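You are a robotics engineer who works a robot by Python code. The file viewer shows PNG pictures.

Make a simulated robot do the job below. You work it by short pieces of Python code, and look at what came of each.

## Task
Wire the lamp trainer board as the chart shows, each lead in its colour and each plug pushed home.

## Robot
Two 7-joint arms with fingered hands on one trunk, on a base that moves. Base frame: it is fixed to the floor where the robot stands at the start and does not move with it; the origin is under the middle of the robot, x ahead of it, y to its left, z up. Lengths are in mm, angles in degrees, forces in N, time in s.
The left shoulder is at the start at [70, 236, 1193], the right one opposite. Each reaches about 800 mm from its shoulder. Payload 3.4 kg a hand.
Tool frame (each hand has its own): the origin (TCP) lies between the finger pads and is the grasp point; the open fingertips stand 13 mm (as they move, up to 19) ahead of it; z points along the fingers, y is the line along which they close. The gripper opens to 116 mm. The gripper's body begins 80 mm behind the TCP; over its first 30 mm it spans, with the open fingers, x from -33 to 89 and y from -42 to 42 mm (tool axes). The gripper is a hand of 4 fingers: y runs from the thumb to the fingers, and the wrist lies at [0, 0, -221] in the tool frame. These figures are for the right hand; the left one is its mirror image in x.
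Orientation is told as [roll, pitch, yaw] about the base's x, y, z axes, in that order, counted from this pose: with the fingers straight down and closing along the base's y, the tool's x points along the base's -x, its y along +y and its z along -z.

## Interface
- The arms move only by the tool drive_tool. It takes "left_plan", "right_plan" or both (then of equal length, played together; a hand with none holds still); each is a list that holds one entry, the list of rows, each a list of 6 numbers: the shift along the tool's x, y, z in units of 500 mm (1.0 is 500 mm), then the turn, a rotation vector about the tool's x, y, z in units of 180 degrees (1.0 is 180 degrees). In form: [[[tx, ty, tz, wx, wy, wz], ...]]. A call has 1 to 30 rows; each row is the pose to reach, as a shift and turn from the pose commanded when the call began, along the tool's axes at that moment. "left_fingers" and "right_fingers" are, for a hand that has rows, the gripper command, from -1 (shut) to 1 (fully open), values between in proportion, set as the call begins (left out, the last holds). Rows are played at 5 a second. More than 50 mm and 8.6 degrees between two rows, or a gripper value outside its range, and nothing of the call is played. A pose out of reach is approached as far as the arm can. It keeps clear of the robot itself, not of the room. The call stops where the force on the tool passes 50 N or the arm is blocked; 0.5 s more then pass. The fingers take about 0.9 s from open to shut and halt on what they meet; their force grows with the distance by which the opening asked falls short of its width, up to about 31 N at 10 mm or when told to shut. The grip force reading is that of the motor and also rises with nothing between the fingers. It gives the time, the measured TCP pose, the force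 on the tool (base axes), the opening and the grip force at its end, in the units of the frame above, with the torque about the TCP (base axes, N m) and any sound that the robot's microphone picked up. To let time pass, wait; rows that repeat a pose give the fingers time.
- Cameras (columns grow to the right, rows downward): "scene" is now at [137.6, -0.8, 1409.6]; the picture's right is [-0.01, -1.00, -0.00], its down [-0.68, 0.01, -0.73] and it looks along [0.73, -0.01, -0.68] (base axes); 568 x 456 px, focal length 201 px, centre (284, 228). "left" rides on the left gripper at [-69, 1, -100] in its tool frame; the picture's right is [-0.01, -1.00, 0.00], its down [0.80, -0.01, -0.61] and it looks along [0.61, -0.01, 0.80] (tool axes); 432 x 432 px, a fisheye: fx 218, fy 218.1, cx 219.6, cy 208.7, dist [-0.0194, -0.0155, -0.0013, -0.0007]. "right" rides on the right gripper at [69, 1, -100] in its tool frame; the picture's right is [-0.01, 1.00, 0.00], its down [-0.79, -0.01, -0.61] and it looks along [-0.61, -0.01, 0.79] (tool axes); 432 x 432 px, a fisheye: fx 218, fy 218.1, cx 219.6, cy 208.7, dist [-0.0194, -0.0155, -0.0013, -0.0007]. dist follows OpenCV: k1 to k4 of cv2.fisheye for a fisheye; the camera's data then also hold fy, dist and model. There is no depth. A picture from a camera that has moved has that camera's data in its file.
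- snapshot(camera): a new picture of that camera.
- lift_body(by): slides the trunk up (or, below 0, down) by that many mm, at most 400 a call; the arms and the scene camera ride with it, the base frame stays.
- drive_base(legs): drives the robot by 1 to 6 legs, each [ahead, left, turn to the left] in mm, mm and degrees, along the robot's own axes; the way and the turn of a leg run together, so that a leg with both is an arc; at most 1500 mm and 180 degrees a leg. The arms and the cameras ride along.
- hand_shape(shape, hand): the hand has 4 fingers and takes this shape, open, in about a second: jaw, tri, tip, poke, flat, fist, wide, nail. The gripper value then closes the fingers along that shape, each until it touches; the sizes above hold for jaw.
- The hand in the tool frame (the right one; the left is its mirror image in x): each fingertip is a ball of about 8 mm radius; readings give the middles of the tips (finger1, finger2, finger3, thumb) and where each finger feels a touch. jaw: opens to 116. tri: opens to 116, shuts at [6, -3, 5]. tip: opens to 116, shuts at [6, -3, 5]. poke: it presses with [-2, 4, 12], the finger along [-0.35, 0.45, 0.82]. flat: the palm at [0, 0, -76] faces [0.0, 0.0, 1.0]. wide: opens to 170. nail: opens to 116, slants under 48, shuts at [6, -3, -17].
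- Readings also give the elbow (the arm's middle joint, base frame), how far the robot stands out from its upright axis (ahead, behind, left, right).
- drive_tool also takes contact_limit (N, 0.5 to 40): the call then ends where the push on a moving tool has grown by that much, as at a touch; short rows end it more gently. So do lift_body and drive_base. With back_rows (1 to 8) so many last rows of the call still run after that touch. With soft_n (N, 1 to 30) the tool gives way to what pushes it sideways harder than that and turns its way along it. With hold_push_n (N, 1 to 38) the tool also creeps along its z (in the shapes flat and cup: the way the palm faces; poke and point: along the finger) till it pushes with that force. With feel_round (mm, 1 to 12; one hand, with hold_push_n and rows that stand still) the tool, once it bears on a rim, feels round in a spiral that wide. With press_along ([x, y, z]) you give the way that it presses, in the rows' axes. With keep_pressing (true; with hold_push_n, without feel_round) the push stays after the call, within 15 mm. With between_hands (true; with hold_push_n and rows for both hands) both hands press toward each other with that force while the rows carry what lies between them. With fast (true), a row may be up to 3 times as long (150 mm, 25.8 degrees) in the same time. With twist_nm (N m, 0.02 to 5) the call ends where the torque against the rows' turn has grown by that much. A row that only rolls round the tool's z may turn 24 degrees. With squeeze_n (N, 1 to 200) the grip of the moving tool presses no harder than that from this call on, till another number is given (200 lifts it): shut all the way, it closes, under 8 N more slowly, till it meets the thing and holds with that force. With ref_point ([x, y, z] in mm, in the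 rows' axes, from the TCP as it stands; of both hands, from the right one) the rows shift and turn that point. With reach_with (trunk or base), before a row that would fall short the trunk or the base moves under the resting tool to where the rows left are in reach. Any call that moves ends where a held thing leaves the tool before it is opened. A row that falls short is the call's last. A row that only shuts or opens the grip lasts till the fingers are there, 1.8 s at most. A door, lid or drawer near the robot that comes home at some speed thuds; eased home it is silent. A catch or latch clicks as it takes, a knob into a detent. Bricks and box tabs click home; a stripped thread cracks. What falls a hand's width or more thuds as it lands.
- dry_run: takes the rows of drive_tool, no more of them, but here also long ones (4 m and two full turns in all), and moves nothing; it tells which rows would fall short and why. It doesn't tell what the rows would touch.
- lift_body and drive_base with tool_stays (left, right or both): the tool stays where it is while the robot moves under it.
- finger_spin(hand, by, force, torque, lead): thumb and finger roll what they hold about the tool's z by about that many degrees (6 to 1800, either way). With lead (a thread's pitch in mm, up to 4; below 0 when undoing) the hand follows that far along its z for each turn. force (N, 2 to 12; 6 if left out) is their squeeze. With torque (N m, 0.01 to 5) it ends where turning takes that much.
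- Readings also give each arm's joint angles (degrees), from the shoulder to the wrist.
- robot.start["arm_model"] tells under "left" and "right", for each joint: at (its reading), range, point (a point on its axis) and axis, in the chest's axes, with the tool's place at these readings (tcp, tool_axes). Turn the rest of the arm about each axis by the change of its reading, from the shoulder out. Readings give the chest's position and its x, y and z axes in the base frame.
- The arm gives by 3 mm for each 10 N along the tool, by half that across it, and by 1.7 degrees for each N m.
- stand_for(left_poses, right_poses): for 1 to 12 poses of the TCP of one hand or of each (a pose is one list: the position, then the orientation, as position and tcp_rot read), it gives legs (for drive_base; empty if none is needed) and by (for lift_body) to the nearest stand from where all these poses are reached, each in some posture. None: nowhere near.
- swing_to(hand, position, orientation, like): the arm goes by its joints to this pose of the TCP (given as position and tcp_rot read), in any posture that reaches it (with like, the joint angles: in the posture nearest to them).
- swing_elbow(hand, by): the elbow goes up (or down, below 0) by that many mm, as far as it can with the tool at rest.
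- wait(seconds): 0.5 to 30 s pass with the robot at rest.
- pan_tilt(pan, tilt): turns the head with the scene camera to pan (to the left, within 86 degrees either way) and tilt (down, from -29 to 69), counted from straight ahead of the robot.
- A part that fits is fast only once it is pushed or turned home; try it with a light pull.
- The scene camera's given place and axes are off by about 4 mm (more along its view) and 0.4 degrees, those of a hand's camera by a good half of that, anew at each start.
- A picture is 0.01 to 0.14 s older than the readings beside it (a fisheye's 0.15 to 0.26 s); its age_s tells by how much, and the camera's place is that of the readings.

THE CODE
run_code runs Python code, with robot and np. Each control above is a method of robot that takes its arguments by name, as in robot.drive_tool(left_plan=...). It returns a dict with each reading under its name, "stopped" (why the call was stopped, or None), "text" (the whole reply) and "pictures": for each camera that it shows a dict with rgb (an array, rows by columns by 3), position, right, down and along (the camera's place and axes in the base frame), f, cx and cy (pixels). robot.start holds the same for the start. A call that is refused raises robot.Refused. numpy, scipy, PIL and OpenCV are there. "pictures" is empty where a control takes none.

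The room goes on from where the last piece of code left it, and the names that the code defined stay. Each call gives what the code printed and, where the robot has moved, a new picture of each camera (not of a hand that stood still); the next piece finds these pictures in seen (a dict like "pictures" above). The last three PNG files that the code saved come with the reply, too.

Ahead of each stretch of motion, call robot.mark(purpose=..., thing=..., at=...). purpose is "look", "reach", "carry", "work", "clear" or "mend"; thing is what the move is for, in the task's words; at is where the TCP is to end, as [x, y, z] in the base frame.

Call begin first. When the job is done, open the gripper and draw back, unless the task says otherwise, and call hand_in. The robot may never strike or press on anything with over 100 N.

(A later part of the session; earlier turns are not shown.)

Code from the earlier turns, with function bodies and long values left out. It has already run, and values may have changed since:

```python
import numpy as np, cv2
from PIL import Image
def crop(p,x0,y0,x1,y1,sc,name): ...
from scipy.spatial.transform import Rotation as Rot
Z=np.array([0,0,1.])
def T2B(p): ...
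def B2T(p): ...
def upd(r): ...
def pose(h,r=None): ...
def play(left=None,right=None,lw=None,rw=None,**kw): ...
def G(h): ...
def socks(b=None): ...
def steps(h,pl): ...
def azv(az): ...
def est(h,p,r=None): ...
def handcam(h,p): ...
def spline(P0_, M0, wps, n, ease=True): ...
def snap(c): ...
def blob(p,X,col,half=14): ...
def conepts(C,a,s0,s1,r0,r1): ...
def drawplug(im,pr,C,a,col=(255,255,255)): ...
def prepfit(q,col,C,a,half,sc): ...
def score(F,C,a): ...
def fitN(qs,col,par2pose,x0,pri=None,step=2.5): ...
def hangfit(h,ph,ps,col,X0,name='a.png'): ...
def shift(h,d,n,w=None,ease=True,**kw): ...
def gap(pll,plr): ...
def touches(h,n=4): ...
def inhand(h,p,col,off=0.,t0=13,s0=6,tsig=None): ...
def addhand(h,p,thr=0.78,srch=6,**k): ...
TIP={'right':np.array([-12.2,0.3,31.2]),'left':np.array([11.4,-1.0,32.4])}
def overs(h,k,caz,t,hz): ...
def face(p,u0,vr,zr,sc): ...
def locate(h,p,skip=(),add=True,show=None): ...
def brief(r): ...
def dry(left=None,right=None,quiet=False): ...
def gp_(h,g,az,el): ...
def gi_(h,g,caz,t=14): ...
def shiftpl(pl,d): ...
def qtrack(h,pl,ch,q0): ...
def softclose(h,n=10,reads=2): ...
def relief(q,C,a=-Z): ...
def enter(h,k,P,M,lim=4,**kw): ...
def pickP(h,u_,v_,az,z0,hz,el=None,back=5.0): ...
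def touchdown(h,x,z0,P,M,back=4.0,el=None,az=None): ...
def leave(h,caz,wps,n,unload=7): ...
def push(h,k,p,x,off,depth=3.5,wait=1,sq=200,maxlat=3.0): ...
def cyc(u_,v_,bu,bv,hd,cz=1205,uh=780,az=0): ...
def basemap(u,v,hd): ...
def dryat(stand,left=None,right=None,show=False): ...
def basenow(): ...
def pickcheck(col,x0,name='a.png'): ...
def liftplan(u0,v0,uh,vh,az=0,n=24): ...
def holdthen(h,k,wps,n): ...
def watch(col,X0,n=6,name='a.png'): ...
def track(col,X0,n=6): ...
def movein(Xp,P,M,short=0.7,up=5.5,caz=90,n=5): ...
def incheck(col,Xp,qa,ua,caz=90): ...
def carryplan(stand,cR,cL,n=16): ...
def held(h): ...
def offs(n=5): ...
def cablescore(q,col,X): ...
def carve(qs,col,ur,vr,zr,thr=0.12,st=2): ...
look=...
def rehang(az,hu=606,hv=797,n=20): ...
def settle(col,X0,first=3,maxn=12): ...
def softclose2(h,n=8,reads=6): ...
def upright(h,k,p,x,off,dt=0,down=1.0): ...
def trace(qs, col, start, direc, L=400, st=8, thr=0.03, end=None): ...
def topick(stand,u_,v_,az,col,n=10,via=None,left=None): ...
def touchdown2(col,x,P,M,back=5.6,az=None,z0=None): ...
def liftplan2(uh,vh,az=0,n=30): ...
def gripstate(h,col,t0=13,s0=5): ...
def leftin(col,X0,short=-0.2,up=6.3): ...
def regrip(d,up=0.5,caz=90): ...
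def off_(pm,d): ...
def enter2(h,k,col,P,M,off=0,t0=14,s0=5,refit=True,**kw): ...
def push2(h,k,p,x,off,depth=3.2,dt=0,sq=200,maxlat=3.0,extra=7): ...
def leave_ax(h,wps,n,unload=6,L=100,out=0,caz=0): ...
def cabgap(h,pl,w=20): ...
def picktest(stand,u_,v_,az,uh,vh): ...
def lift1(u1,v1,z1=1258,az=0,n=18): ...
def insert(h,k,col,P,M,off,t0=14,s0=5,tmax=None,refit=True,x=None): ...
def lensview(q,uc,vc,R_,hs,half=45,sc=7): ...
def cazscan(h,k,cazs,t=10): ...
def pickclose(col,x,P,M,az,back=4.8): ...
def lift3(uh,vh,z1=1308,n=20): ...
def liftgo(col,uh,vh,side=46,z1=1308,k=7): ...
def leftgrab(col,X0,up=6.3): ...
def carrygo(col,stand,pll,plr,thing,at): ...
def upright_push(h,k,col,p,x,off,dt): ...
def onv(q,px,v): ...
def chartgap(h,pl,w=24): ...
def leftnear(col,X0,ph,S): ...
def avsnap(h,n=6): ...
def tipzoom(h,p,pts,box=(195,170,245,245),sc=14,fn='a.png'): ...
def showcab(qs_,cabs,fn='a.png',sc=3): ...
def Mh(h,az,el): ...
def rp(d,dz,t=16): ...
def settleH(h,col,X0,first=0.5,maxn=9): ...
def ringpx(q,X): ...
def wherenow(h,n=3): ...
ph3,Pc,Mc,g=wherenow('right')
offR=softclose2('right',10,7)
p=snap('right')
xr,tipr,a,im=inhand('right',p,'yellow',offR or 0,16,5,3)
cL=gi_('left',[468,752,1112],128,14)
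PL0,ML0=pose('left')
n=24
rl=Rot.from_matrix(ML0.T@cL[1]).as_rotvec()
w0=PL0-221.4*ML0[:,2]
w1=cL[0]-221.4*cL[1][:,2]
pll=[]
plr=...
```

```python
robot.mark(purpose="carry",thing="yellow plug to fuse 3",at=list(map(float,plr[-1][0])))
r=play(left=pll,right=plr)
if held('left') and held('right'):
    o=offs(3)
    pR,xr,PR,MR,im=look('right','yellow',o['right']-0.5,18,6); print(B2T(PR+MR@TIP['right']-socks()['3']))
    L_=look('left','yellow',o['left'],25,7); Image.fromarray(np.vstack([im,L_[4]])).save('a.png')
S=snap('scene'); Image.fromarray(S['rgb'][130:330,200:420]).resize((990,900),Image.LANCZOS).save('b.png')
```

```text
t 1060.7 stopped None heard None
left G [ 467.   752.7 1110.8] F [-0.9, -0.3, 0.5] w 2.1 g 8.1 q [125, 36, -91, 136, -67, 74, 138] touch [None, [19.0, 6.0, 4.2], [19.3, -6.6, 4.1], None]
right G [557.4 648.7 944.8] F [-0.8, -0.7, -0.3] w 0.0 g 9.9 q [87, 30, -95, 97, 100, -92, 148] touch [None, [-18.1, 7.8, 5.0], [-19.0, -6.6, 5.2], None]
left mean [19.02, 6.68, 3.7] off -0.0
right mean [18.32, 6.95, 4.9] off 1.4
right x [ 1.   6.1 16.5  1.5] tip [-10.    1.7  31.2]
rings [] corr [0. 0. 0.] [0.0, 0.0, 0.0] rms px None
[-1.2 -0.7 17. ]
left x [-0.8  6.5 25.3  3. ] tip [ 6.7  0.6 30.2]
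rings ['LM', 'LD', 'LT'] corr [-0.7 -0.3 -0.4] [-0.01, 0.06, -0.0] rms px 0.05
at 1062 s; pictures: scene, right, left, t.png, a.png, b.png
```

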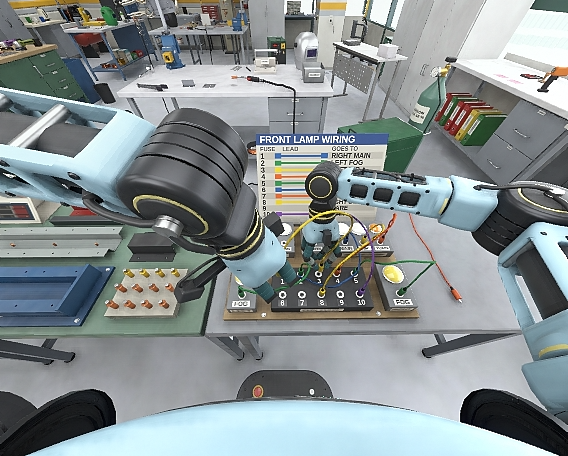

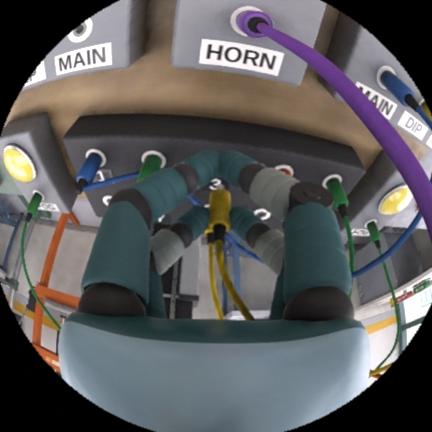

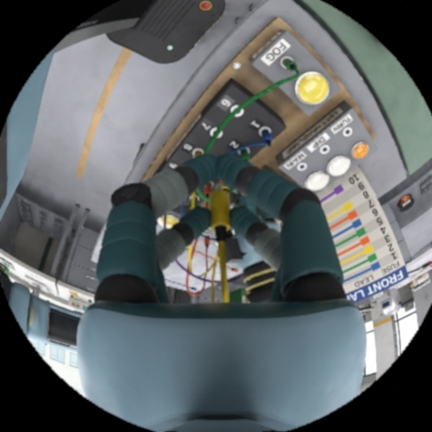

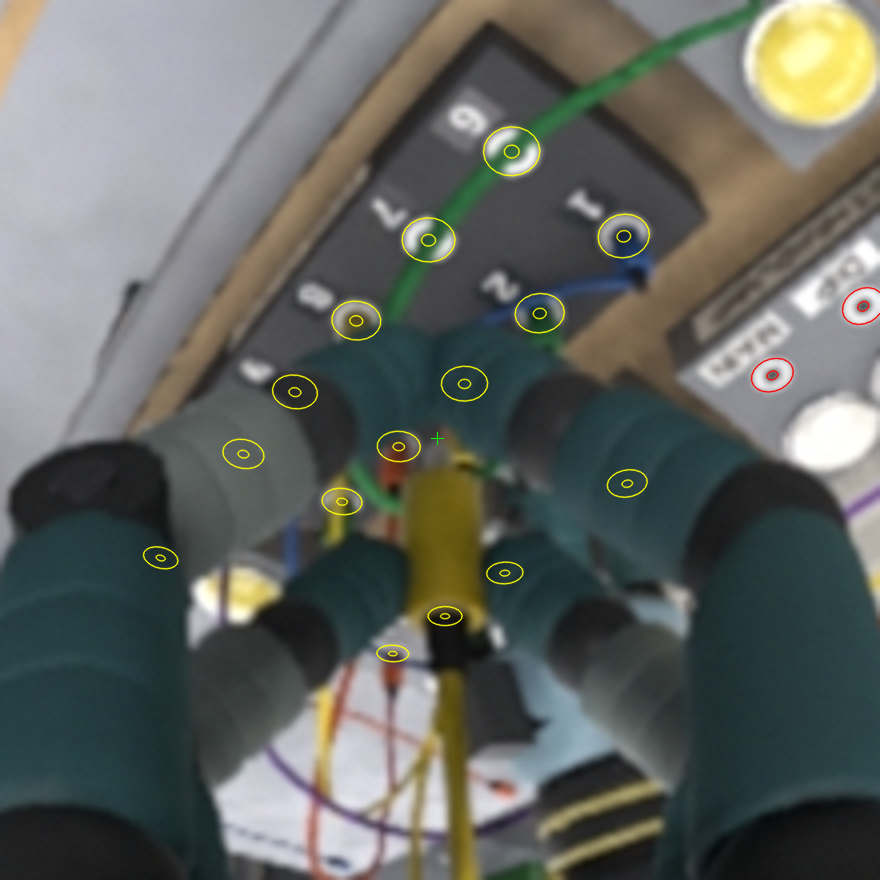

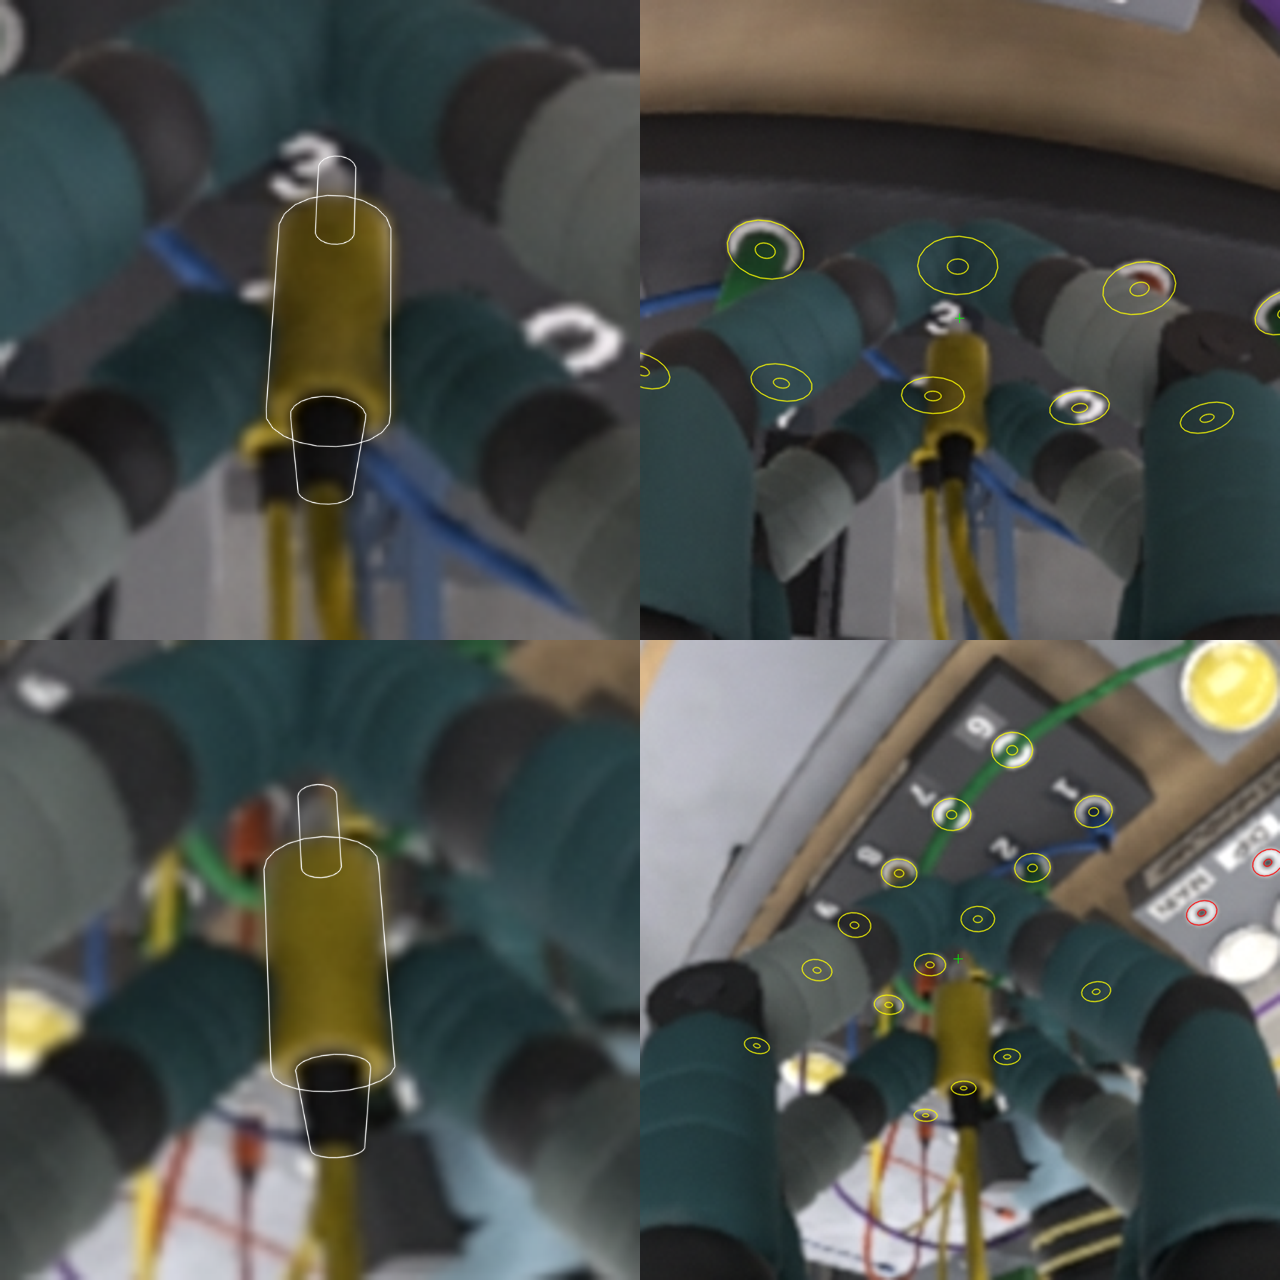

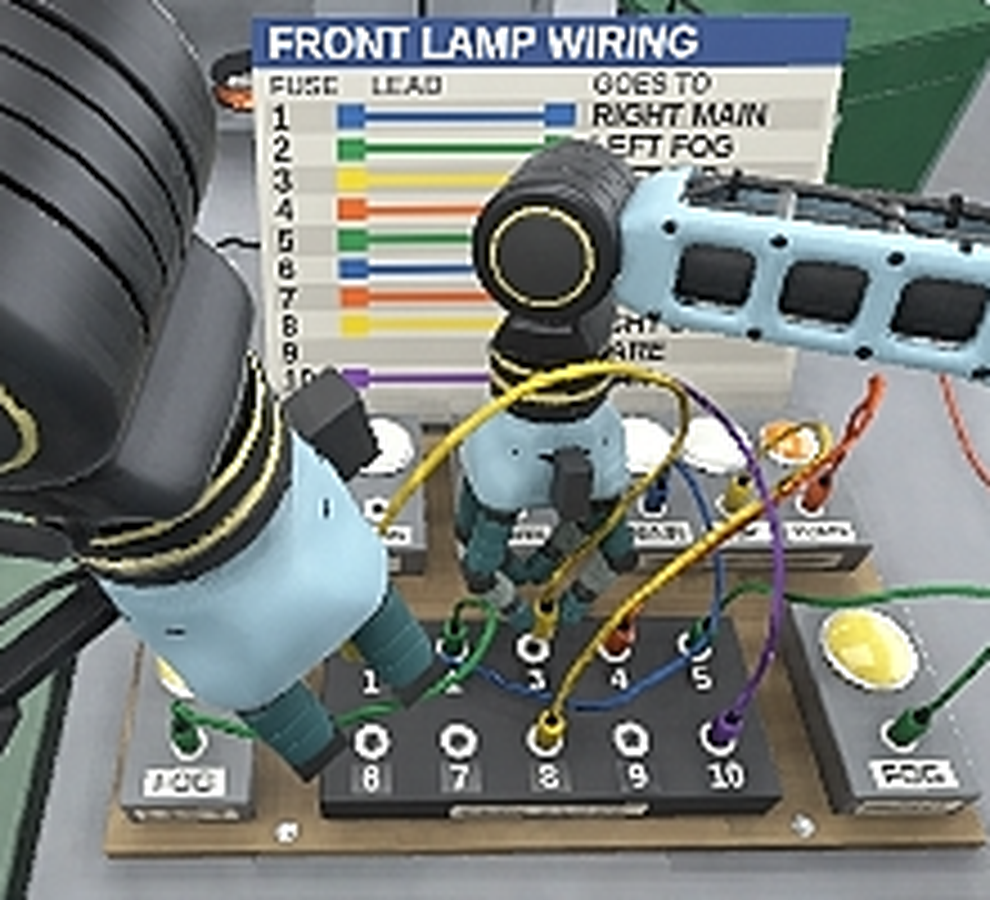

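```python
TIP['right']=np.array([-10.3,1.7,31.2])
pR,xr,ok=insert('right','3','yellow',PR,MR,0.7,17,6,tmax=16,refit=False,x=xr); print(ok)
```

```text
t 1064.5 stopped stopped in row 8 (right hand): the force on the tool changed by as much as was asked; the commanded pose now lies on the row's line, as far along as the tool got heard None
left G [ 468.5  751.7 1109. ] F [0.2, 0.6, 0.2] w 2.1 g 8.0 q [125, 36, -91, 136, -67, 74, 138] touch [None, [18.3, 6.2, 3.7], [19.2, -7.7, 4.0], None]
right G [560.2 650.3 924.7] F [0.6, -0.6, -0.4] w 0.0 g 10.1 q [85, 29, -96, 95, 99, -91, 147] touch [None, [-18.4, 7.7, 5.5], [-19.4, -6.7, 3.7], None]
rings [] corr [0. 0. 0.] [0.0, 0.0, 0.0] rms px None
tip - socket [ 1.   0.8 -2.9]
rings [] corr [0. 0. 0.] [0.0, 0.0, 0.0] rms px None
x None tip-socket [ 1.   0.8 -2.9] t 16.3 G [560.2 650.3 924.6]
rings [] corr [0. 0. 0.] [0.0, 0.0, 0.0] rms px None
depth 2.9 seat 16.5 dt 0.3
rings [] corr [0. 0. 0.] [0.0, 0.0, 0.0] rms px None
grip off axis [0.8 1.5 0. ]
t 1066.3 stopped None heard snap
left G [ 467.   752.9 1110.1] F [-0.4, 0.2, -0.2] w 2.1 g 8.3 q [125, 36, -91, 136, -67, 74, 138] touch [None, [19.3, 6.3, 4.5], [19.2, -6.7, 3.9], None]
right G [558.5 649.6 917.9] F [2.1, -0.3, 15.4] w 0.8 g 30.9 q [84, 29, -97, 95, 98, -90, 147] touch [None, [-18.9, 8.7, 4.9], [-19.1, -6.7, 4.3], None]
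down 6.8
rings [] corr [0. 0. 0.] [0.0, 0.0, 0.0] rms px None
tip - socket [ -0.5   0.5 -10.8]
SNAP 3
True
at 1066 s; pictures: scene, right, a.png
```

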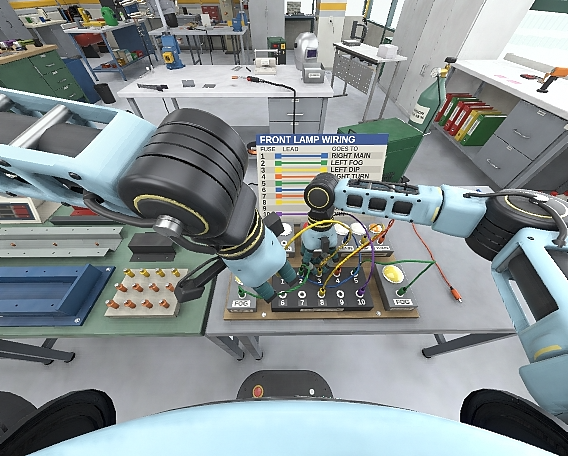

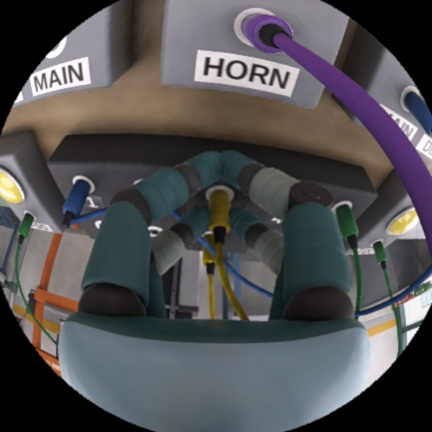

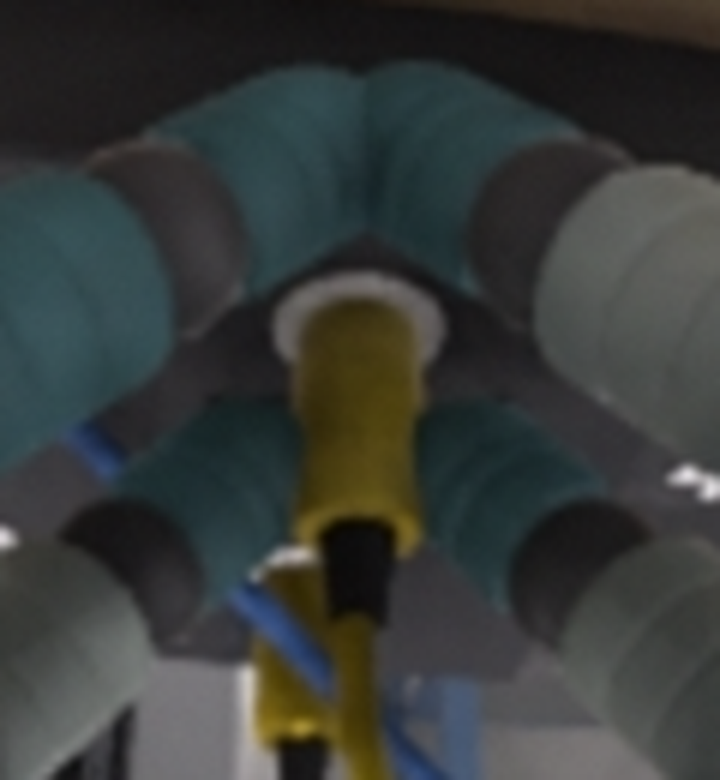

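```python
P,M=pose('right'); a_=-M[:,2]; c_=azv(15)
robot.mark(purpose="clear",thing="yellow plug in fuse 3",at=list(map(float,P+a_*90)))
r=play(right=[(P+Z*2.5,M),(P+Z*4,M),(P+Z*4.5,M)],rw=21)
P1_=P+Z*4.5; pl=[(P1_+a_*d+c_*min(4,d*0.15)+T2B([0,1,0])*d*0.1,M) for d in (8,18,30,44,58,72,86)]
print({k:v for k,v in cabgap('right',pl,21).items() if min(v)<20})
r=play(right=pl,contact_limit=3)
S=snap('scene'); Image.fromarray(S['rgb'][130:330,200:420]).resize((990,900),Image.LANCZOS).save('b.png')
```

```text
t 1067.6 stopped None heard None
left G [ 467.1  751.6 1108.9] F [-0.1, 0.5, 0.3] w 2.1 g 8.1 q [125, 36, -91, 136, -67, 74, 138] touch [None, [19.0, 6.0, 3.6], [19.1, -6.6, 3.7], None]
right G [559.8 648.5 915.7] F [0.6, -0.9, -0.7] w 20.9 g 0.1 q [84, 29, -97, 96, 97, -90, 147] touch None
{'green2': [4, 8, 12, 17, 20, 27, 35], 'blue1': [19, 29, 41, 54, 61, 69, 77], 'orange4': [17, 24, 30, 36, 43, 49, 58], 'purple10': [13, 17, 11, 7, 7, 4, 0]}
t 1072.3 stopped None heard None
left G [ 467.2  751.7 1108.7] F [-0.5, -0.5, 0.5] w 2.1 g 8.2 q [125, 35, -91, 136, -67, 74, 138] touch [None, [19.6, 6.5, 3.6], [19.3, -7.4, 4.0], None]
right G [ 584.7  663.1 1004.4] F [-0.3, -0.1, -0.4] w 20.1 g 0.1 q [91, 25, -90, 89, 104, -100, 146] touch None
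at 1072 s; pictures: scene, right, b.png
```

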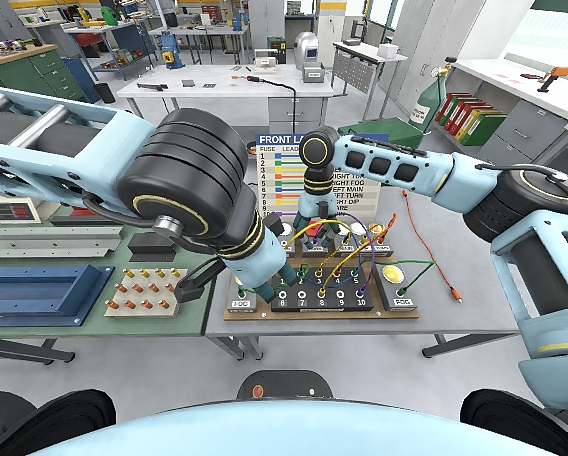

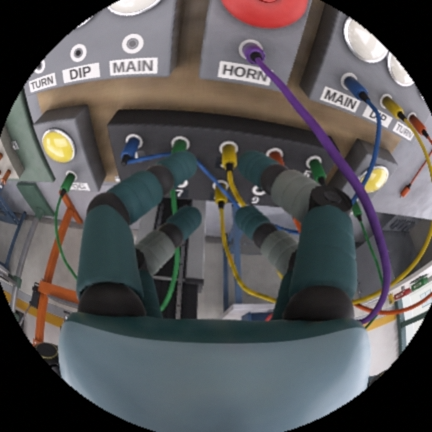

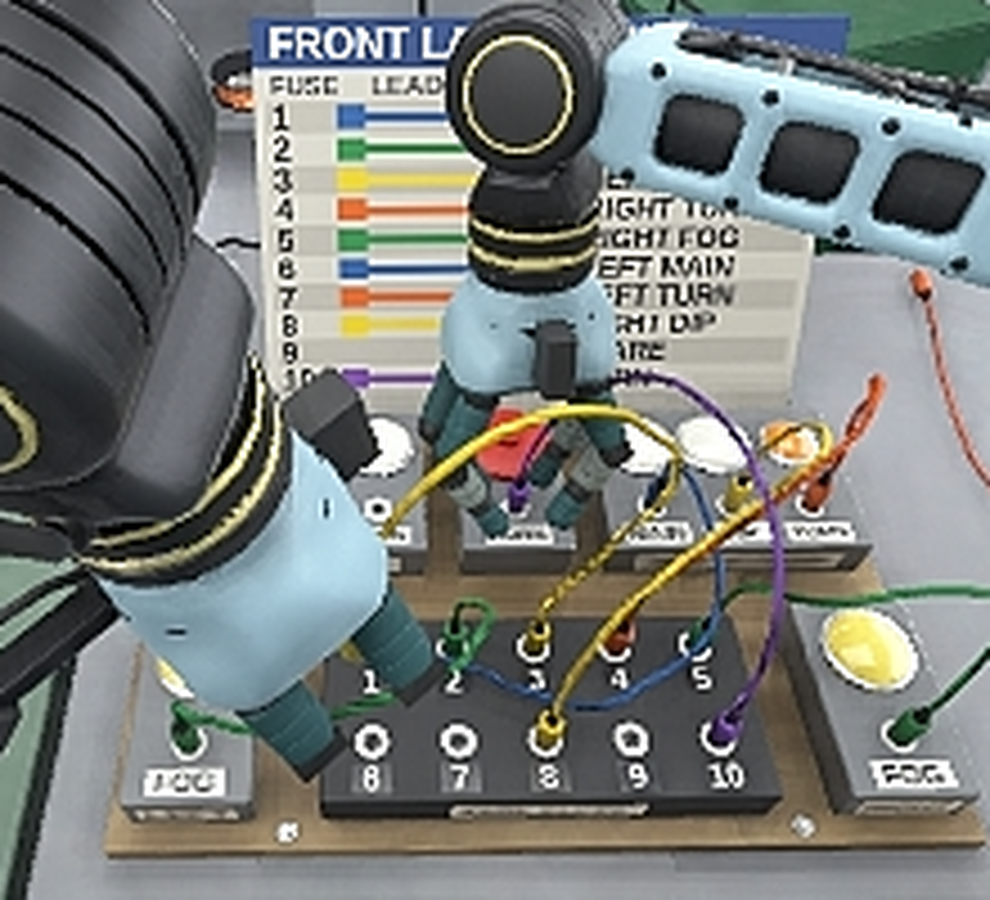

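```python
TIP['left']=np.array([7.0,0.6,30.2]); n=22
plr=spline(*pose('right'),[gi_('right',[603,668,1085],8,12),gp_('right',[665,635,1135],5,68),gp_('right',[770,570,1125],5,32)],18); plr+= [plr[-1]]*(n-18)
pll=holdthen('left',5,[gi_('left',[530,790,1115],116,15),gi_('left',[625,803,1060],102,18),overs('left','LD',95,20,55),overs('left','LD',95,20,18)],n)
print(steps('left',pll),steps('right',plr)); g_=gap(pll,plr)[0]; print(g_)
print({k:min(v) for k,v in cabgap('right',plr,20).items() if min(v)<30},{k:min(v) for k,v in cabgap('left',pll,14).items() if min(v)<40})
print([round(float(np.linalg.norm(p_+m_@G('left')-socks()['3']-Z*18))) for p_,m_ in pll])
ok=dry(pll,plr); print(ok)
```

```text
(np.float64(23.050935361669193), np.float64(2.8312366993547053)) (np.float64(21.12656321749069), np.float64(5.57671252651142))
[118, 116, 118, 121, 124, 122, 124, 130, 137, 143, 149, 157, 165, 175, 185, 195, 206, 216, 219, 223, 227, 230]
{'purple10': 8} {'green2': 34}
[236, 236, 236, 236, 236, 239, 241, 242, 244, 245, 243, 238, 232, 226, 220, 215, 209, 203, 197, 191, 187, 184]
True
at 1072 s; pictures: scene
```

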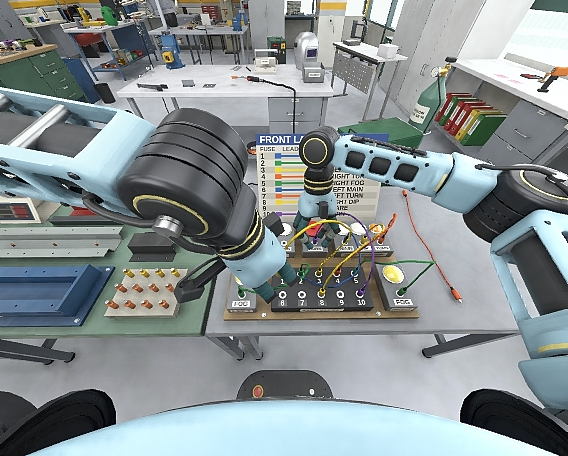

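```python
robot.mark(purpose="carry",thing="yellow plug to LEFT DIP",at=list(map(float,pll[-1][0])))
r=play(left=pll,right=plr)
if held('left'):
    o=offs(3); pL,xl,PL,ML,im=look('left','yellow',o['left'],25,6.5); print(B2T(PL+ML@TIP['left']-socks()['LD'])); Image.fromarray(im).save('a.png')
S=snap('scene'); Image.fromarray(S['rgb'][130:330,200:420]).resize((990,900),Image.LANCZOS).save('b.png')
```

```text
t 1077.2 stopped None heard None
left G [666.7 795.6 948.2] F [-0.7, -0.3, -0.1] w 2.1 g 8.4 q [92, 40, -101, 98, -80, 62, 60] touch [None, [19.0, 5.7, 4.2], [19.0, -7.6, 3.2], None]
right G [ 771.9  572.3 1123.6] F [0.5, 0.4, -0.4] w 20.1 g 0.0 q [102, 54, -94, 116, 47, -64, 159] touch None
left mean [18.82, 6.38, 3.87] off 0.4
left x [-0.6  5.8 24.2  2.6] tip [ 7.1  0.7 29.6]
rings ['6', '7', 'LT'] corr [-1.2 -0.1 -0.2] [0.0, 0.0, 0.01] rms px 0.04
[-0.8 -1.  21.2]
at 1079 s; pictures: scene, right, left, t.png, a.png, b.png
```

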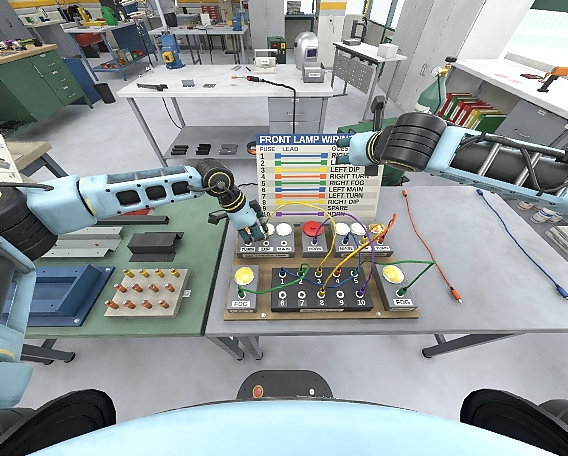

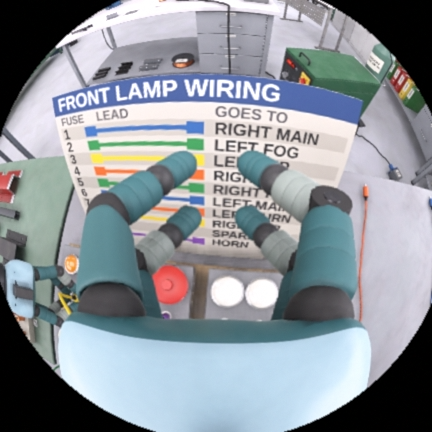

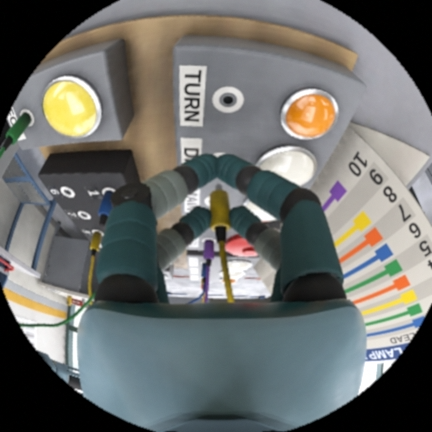

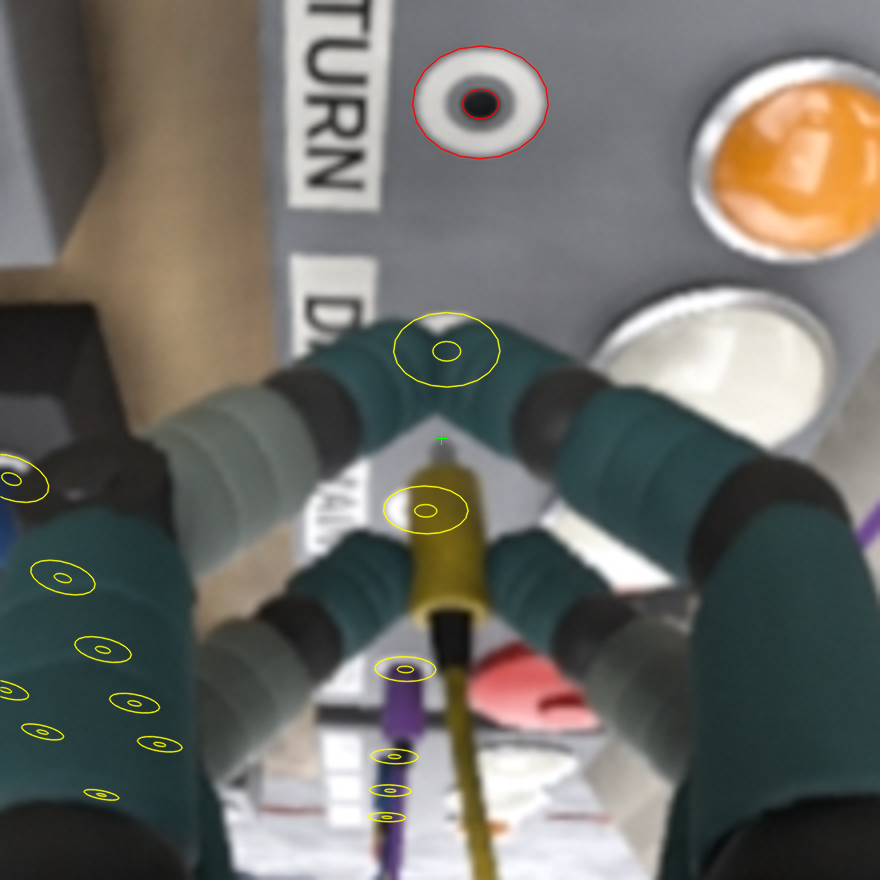

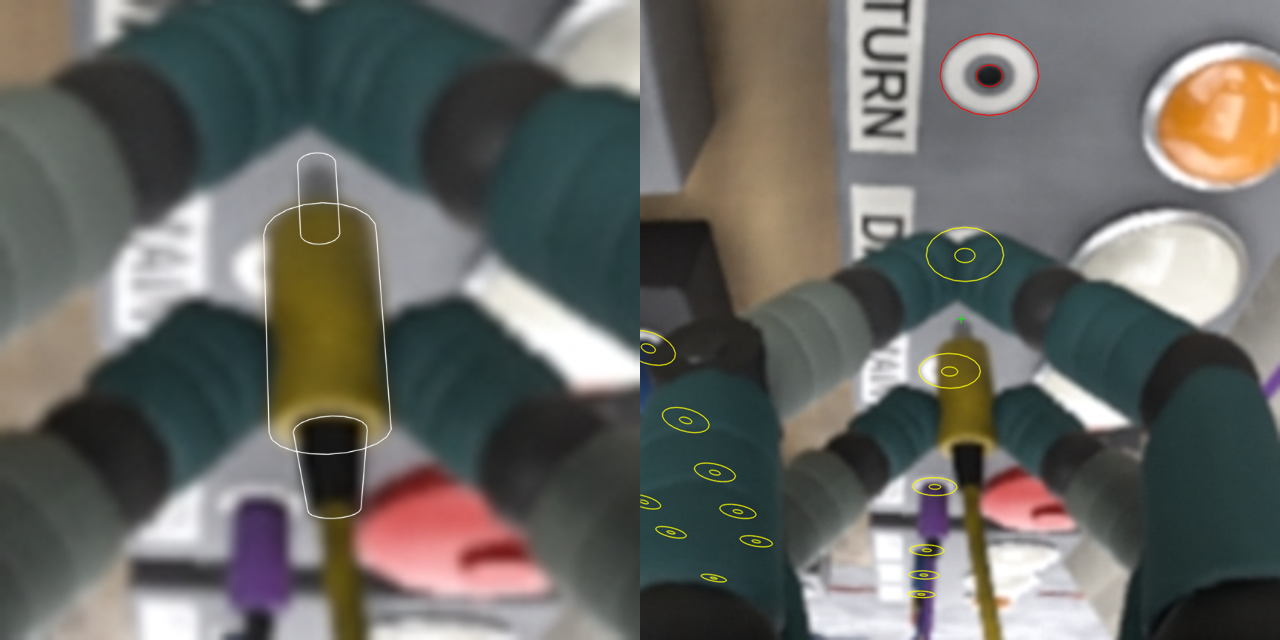

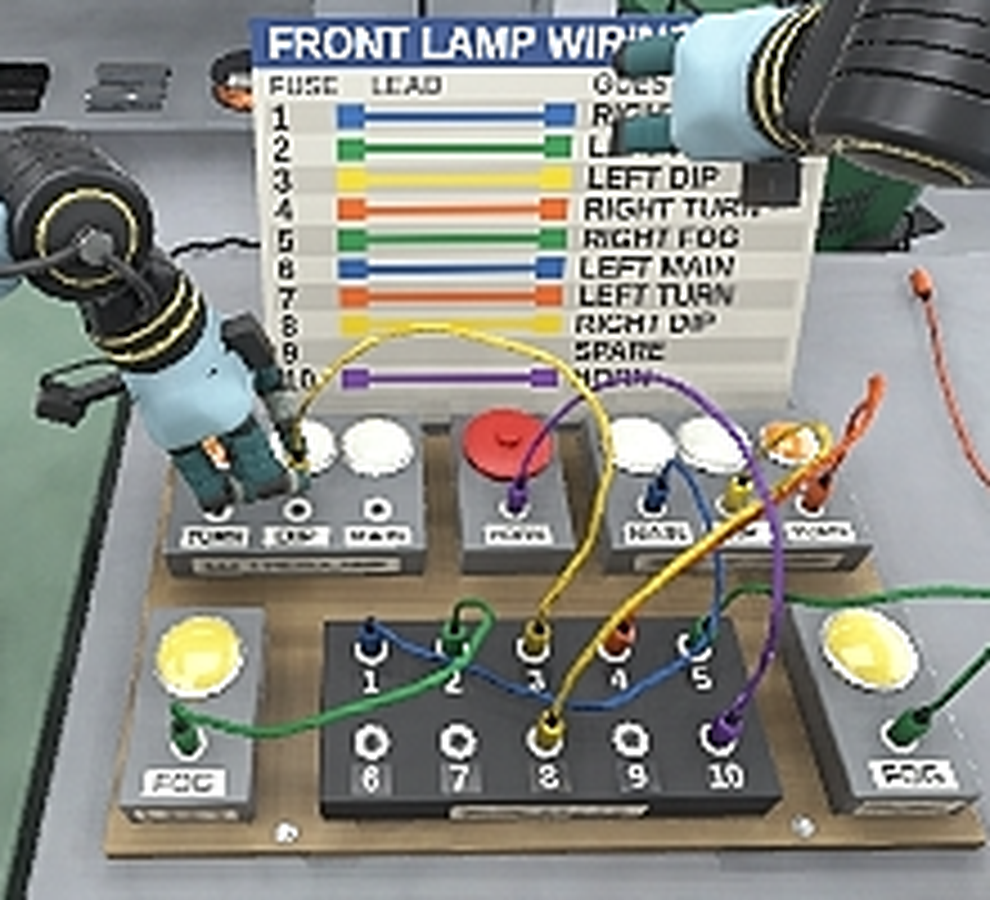

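```python
TIP['left']=TIP['left']+np.array([0.4,0,0])
pL,xl,e=enter2('left','LD','yellow',PL,ML,0.3,24,5.8)
if -6<e[2]<-1.5 and np.hypot(e[0],e[1])<1.8 and held('left'):
    pL,xl,ok=upright_push('left','LD','yellow',pL,xl,0.3,8); print(ok)
```

```text
t 1080.8 stopped stopped in row 8 (left hand): the force on the tool changed by as much as was asked; the commanded pose now lies on the row's line, as far along as the tool got heard None
left G [666.8 796.9 926.5] F [-0.7, -1.1, 1.2] w 2.0 g 8.0 q [91, 39, -104, 97, -80, 59, 60] touch [None, [19.3, 5.6, 3.7], [18.9, -7.4, 3.4], None]
right G [ 772.   572.2 1123.3] F [0.8, 0.2, 0.1] w 20.1 g 0.0 q [102, 54, -93, 116, 47, -64, 158] touch None
rings ['6', '7', 'LT'] corr [-1.  -0.6 -0.2] [0.02, -0.04, -0.04] rms px 0.05
tip - socket [-0.3 -0.8  0.7]
rings ['6', '7', 'LT'] corr [-1.  -0.6 -0.2] [0.02, -0.04, -0.04] rms px 0.05
x [-0.5  5.1 23.4  2.5] tip-socket [-0.3 -0.9  1.1] t 20.3 G [666.1 795.5 927.7]
at 1081 s; pictures: scene, left, a.png
```

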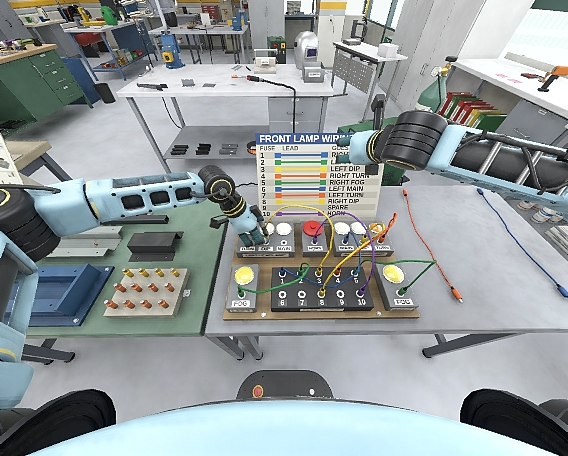

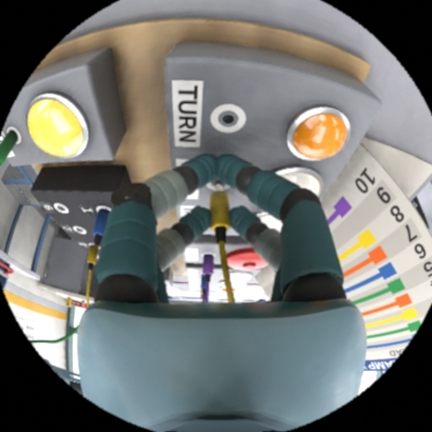

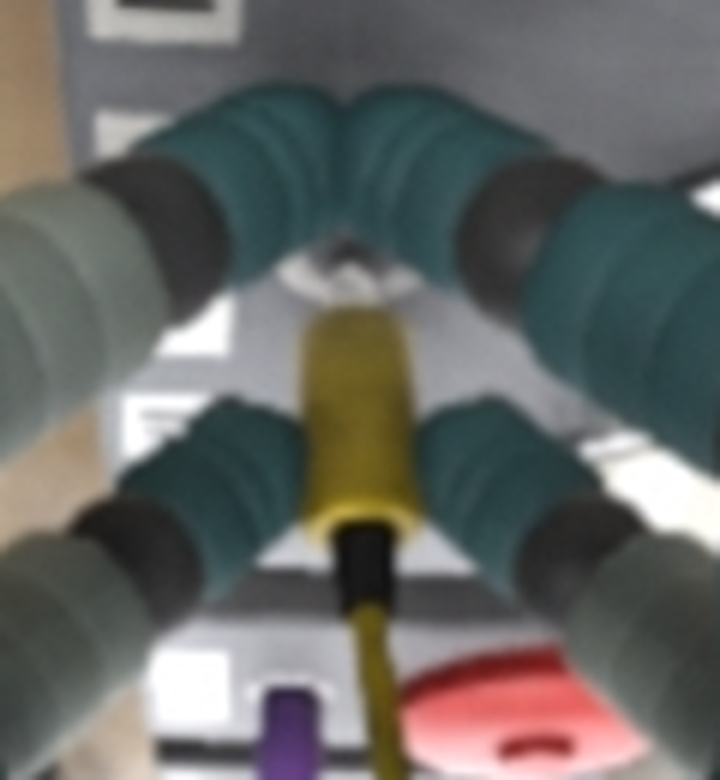

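```python
P0_,M0=pose('left'); lat=T2B([0.0,2.1,0])
robot.mark(purpose="mend",thing="yellow plug into LEFT DIP",at=list(map(float,P0_+lat-Z*5)))
pl=[(P0_+Z*1.5+lat*0.5,M0),(P0_+Z*1.0+lat,M0)]+[(P0_+lat-Z*d,M0) for d in (1,3,5,7,9)]
r=play(left=pl,contact_limit=4)
pL=snap('left'); P,M=locate('left',pL,add=False)
for off in (0.3,-1.0):
    xl,tip,a,im=inhand('left',pL,'yellow',off,24,5.8,4); print(off,xl,B2T(P+M@tip-socks()['LD']), 'axis',B2T(M@a*100))
TIP['left']=tip; crop(pL,160,140,280,270,6,'a.png')
```

```text
t 1082.7 stopped stopped in row 7 (left hand): the force on the tool changed by as much as was asked; the commanded pose now lies on the row's line, as far along as the tool got heard None
left G [667.3 798.1 924. ] F [-0.7, 1.2, -0.6] w 2.0 g 8.4 q [91, 39, -104, 97, -81, 59, 59] touch [None, [19.2, 5.7, 4.6], [18.3, -6.0, 4.1], None]
right G [ 772.2  572.3 1123.3] F [-0.3, -0.7, 0.1] w 20.1 g 0.1 q [102, 54, -93, 116, 47, -64, 158] touch None
rings ['6', '7', 'LT'] corr [-0.9  0.3  0. ] [0.01, -0.02, -0.05] rms px 0.06
0.3 [-0.4  5.4 24.1  2.5] [-0.3  2.3 -2.4] axis [ -5.1   6.4 -99.7]
-1.0 [-0.5  6.1 24.8  2.5] [-0.2  1.5 -3.1] axis [ -5.3   7.6 -99.6]
at 1083 s; pictures: scene, left, a.png
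```

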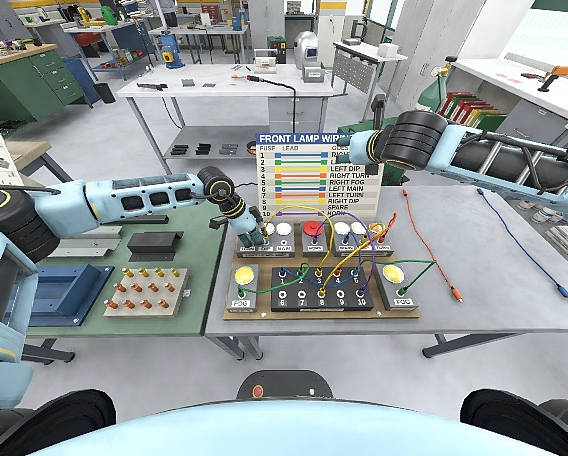

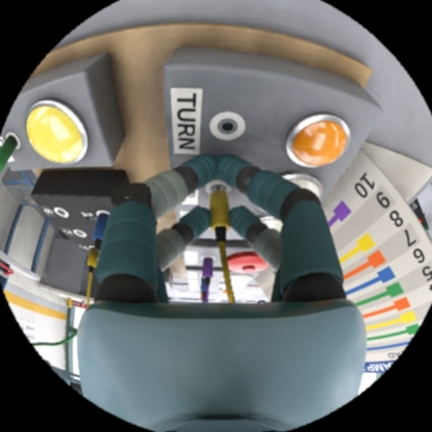

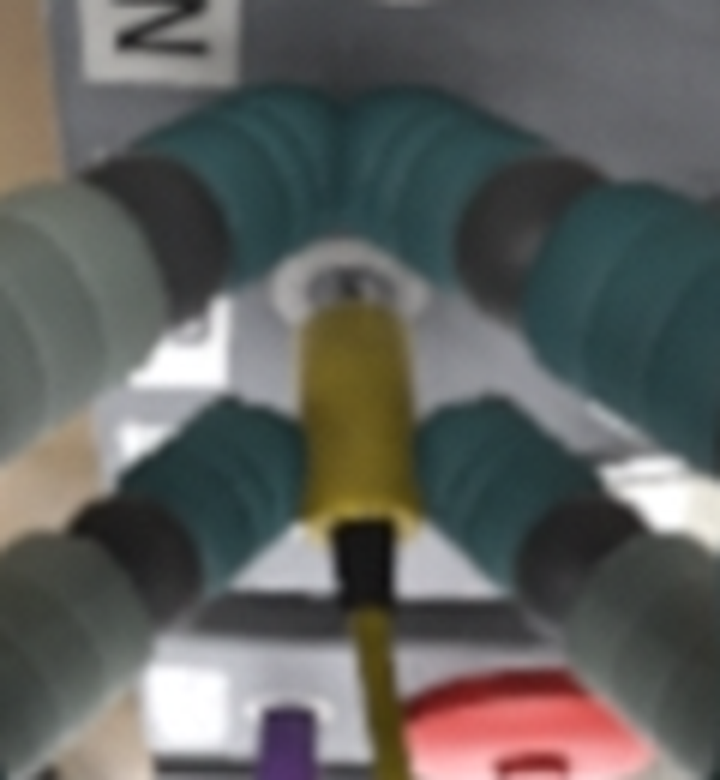

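```python
robot.mark(purpose="work",thing="yellow plug into LEFT DIP",at=list(map(float,pose('left')[0]-Z*8)))
pL,xl,ok=upright_push('left','LD','yellow',pL,xl,-0.8,8); print(ok)
```

```text
rings ['6', '7', 'LT'] corr [-0.9  0.3  0. ] [0.01, -0.02, -0.05] rms px 0.06
grip off axis [ 1.3 -0.6  0. ]
idle dz 5.1
t 1083.9 stopped None heard None
left G [666.5 799.4 924.6] F [0.6, -1.4, 1.7] w 2.0 g 8.1 q [94, 34, -106, 95, -83, 65, 64] touch [None, [19.1, 6.1, 4.5], [19.1, -7.0, 3.1], None]
right G [ 772.3  570.4 1124. ] F [-0.1, -0.4, -0.2] w 20.1 g 0.1 q [102, 54, -93, 116, 47, -64, 158] touch None
rings ['6', '7', 'LT'] corr [-0.8  0.5 -0.5] [0.0, -0.02, -0.02] rms px 0.03
[-0.4  6.4 15.   1.5] tip-socket [-0.2  1.2 -3.4] t 12.1 G [665.8 798.8 924.5]
rings ['6', '7', 'LT'] corr [-0.8  0.5 -0.5] [0.0, -0.02, -0.02] rms px 0.03
grip off axis [ 0.7 -0.3  0. ]
t 1085.9 stopped None heard snap
left G [666.3 799.8 918. ] F [1.8, -1.5, 15.8] w 2.2 g 30.5 q [93, 34, -106, 95, -84, 64, 64] touch [None, [18.7, 6.1, 2.7], [19.2, -7.9, 3.7], None]
right G [ 771.3  569.8 1123.9] F [0.2, -0.4, 0.4] w 20.1 g 0.0 q [102, 54, -93, 116, 47, -64, 158] touch None
down 6.6
rings ['6', '7', 'LT'] corr [-0.6 -0.4 -0.3] [0.01, -0.03, -0.02] rms px 0.07
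tip - socket [ -1.1   0.9 -10.2]
SNAP LD
True
at 1086 s; pictures: scene, left, a.png
```

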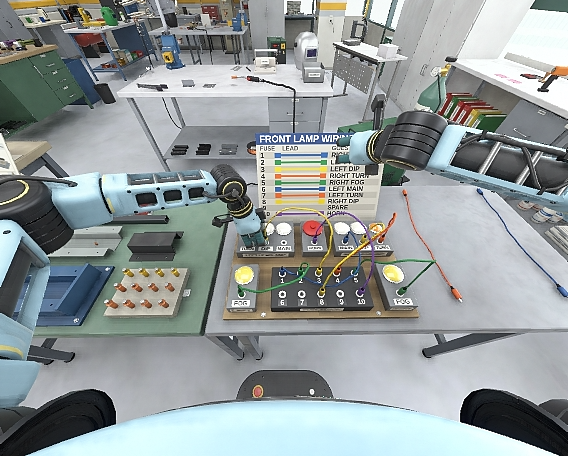

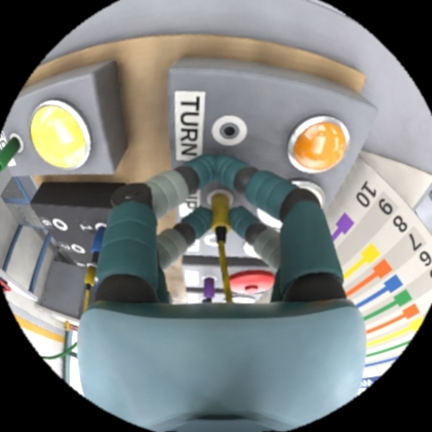

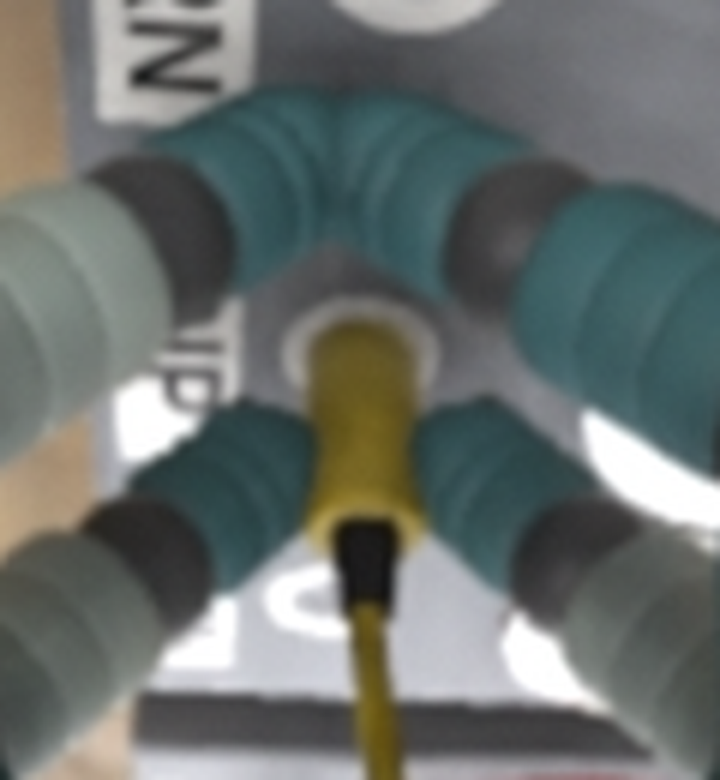

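```python
pll=leave_ax('left',[gi_('left',[652,838,1085],97,12),gi_('left',[600,810,1135],100,14)],12,unload=5,L=100,out=8,caz=95)
print(steps('left',pll),min(gap(pll,[pose('right')]*len(pll))[0]))
if dry(pll):
    robot.mark(purpose="clear",thing="yellow lead",at=list(map(float,pll[-1][0])))
    r=play(left=pll,lw=22)
    S=avsnap('scene',3); pl_=snap('left'); Image.fromarray(S['rgb'][170:330,220:450]).resize((1265,880),Image.LANCZOS).save('b.png')
```

```text
(np.float64(24.596081063403847), np.float64(0.9952589858203804)) 213
t 1089.3 stopped None heard None
left G [ 600.6  809.  1132.7] F [-0.8, 0.6, -0.5] w 21.2 g 0.0 q [114, 43, -92, 109, -65, 85, 77] touch None
right G [ 772.5  571.6 1123.1] F [-0.4, 0.0, 0.0] w 20.1 g 0.1 q [102, 54, -93, 116, 47, -64, 158] touch None
at 1089 s; pictures: scene, left, b.png
```

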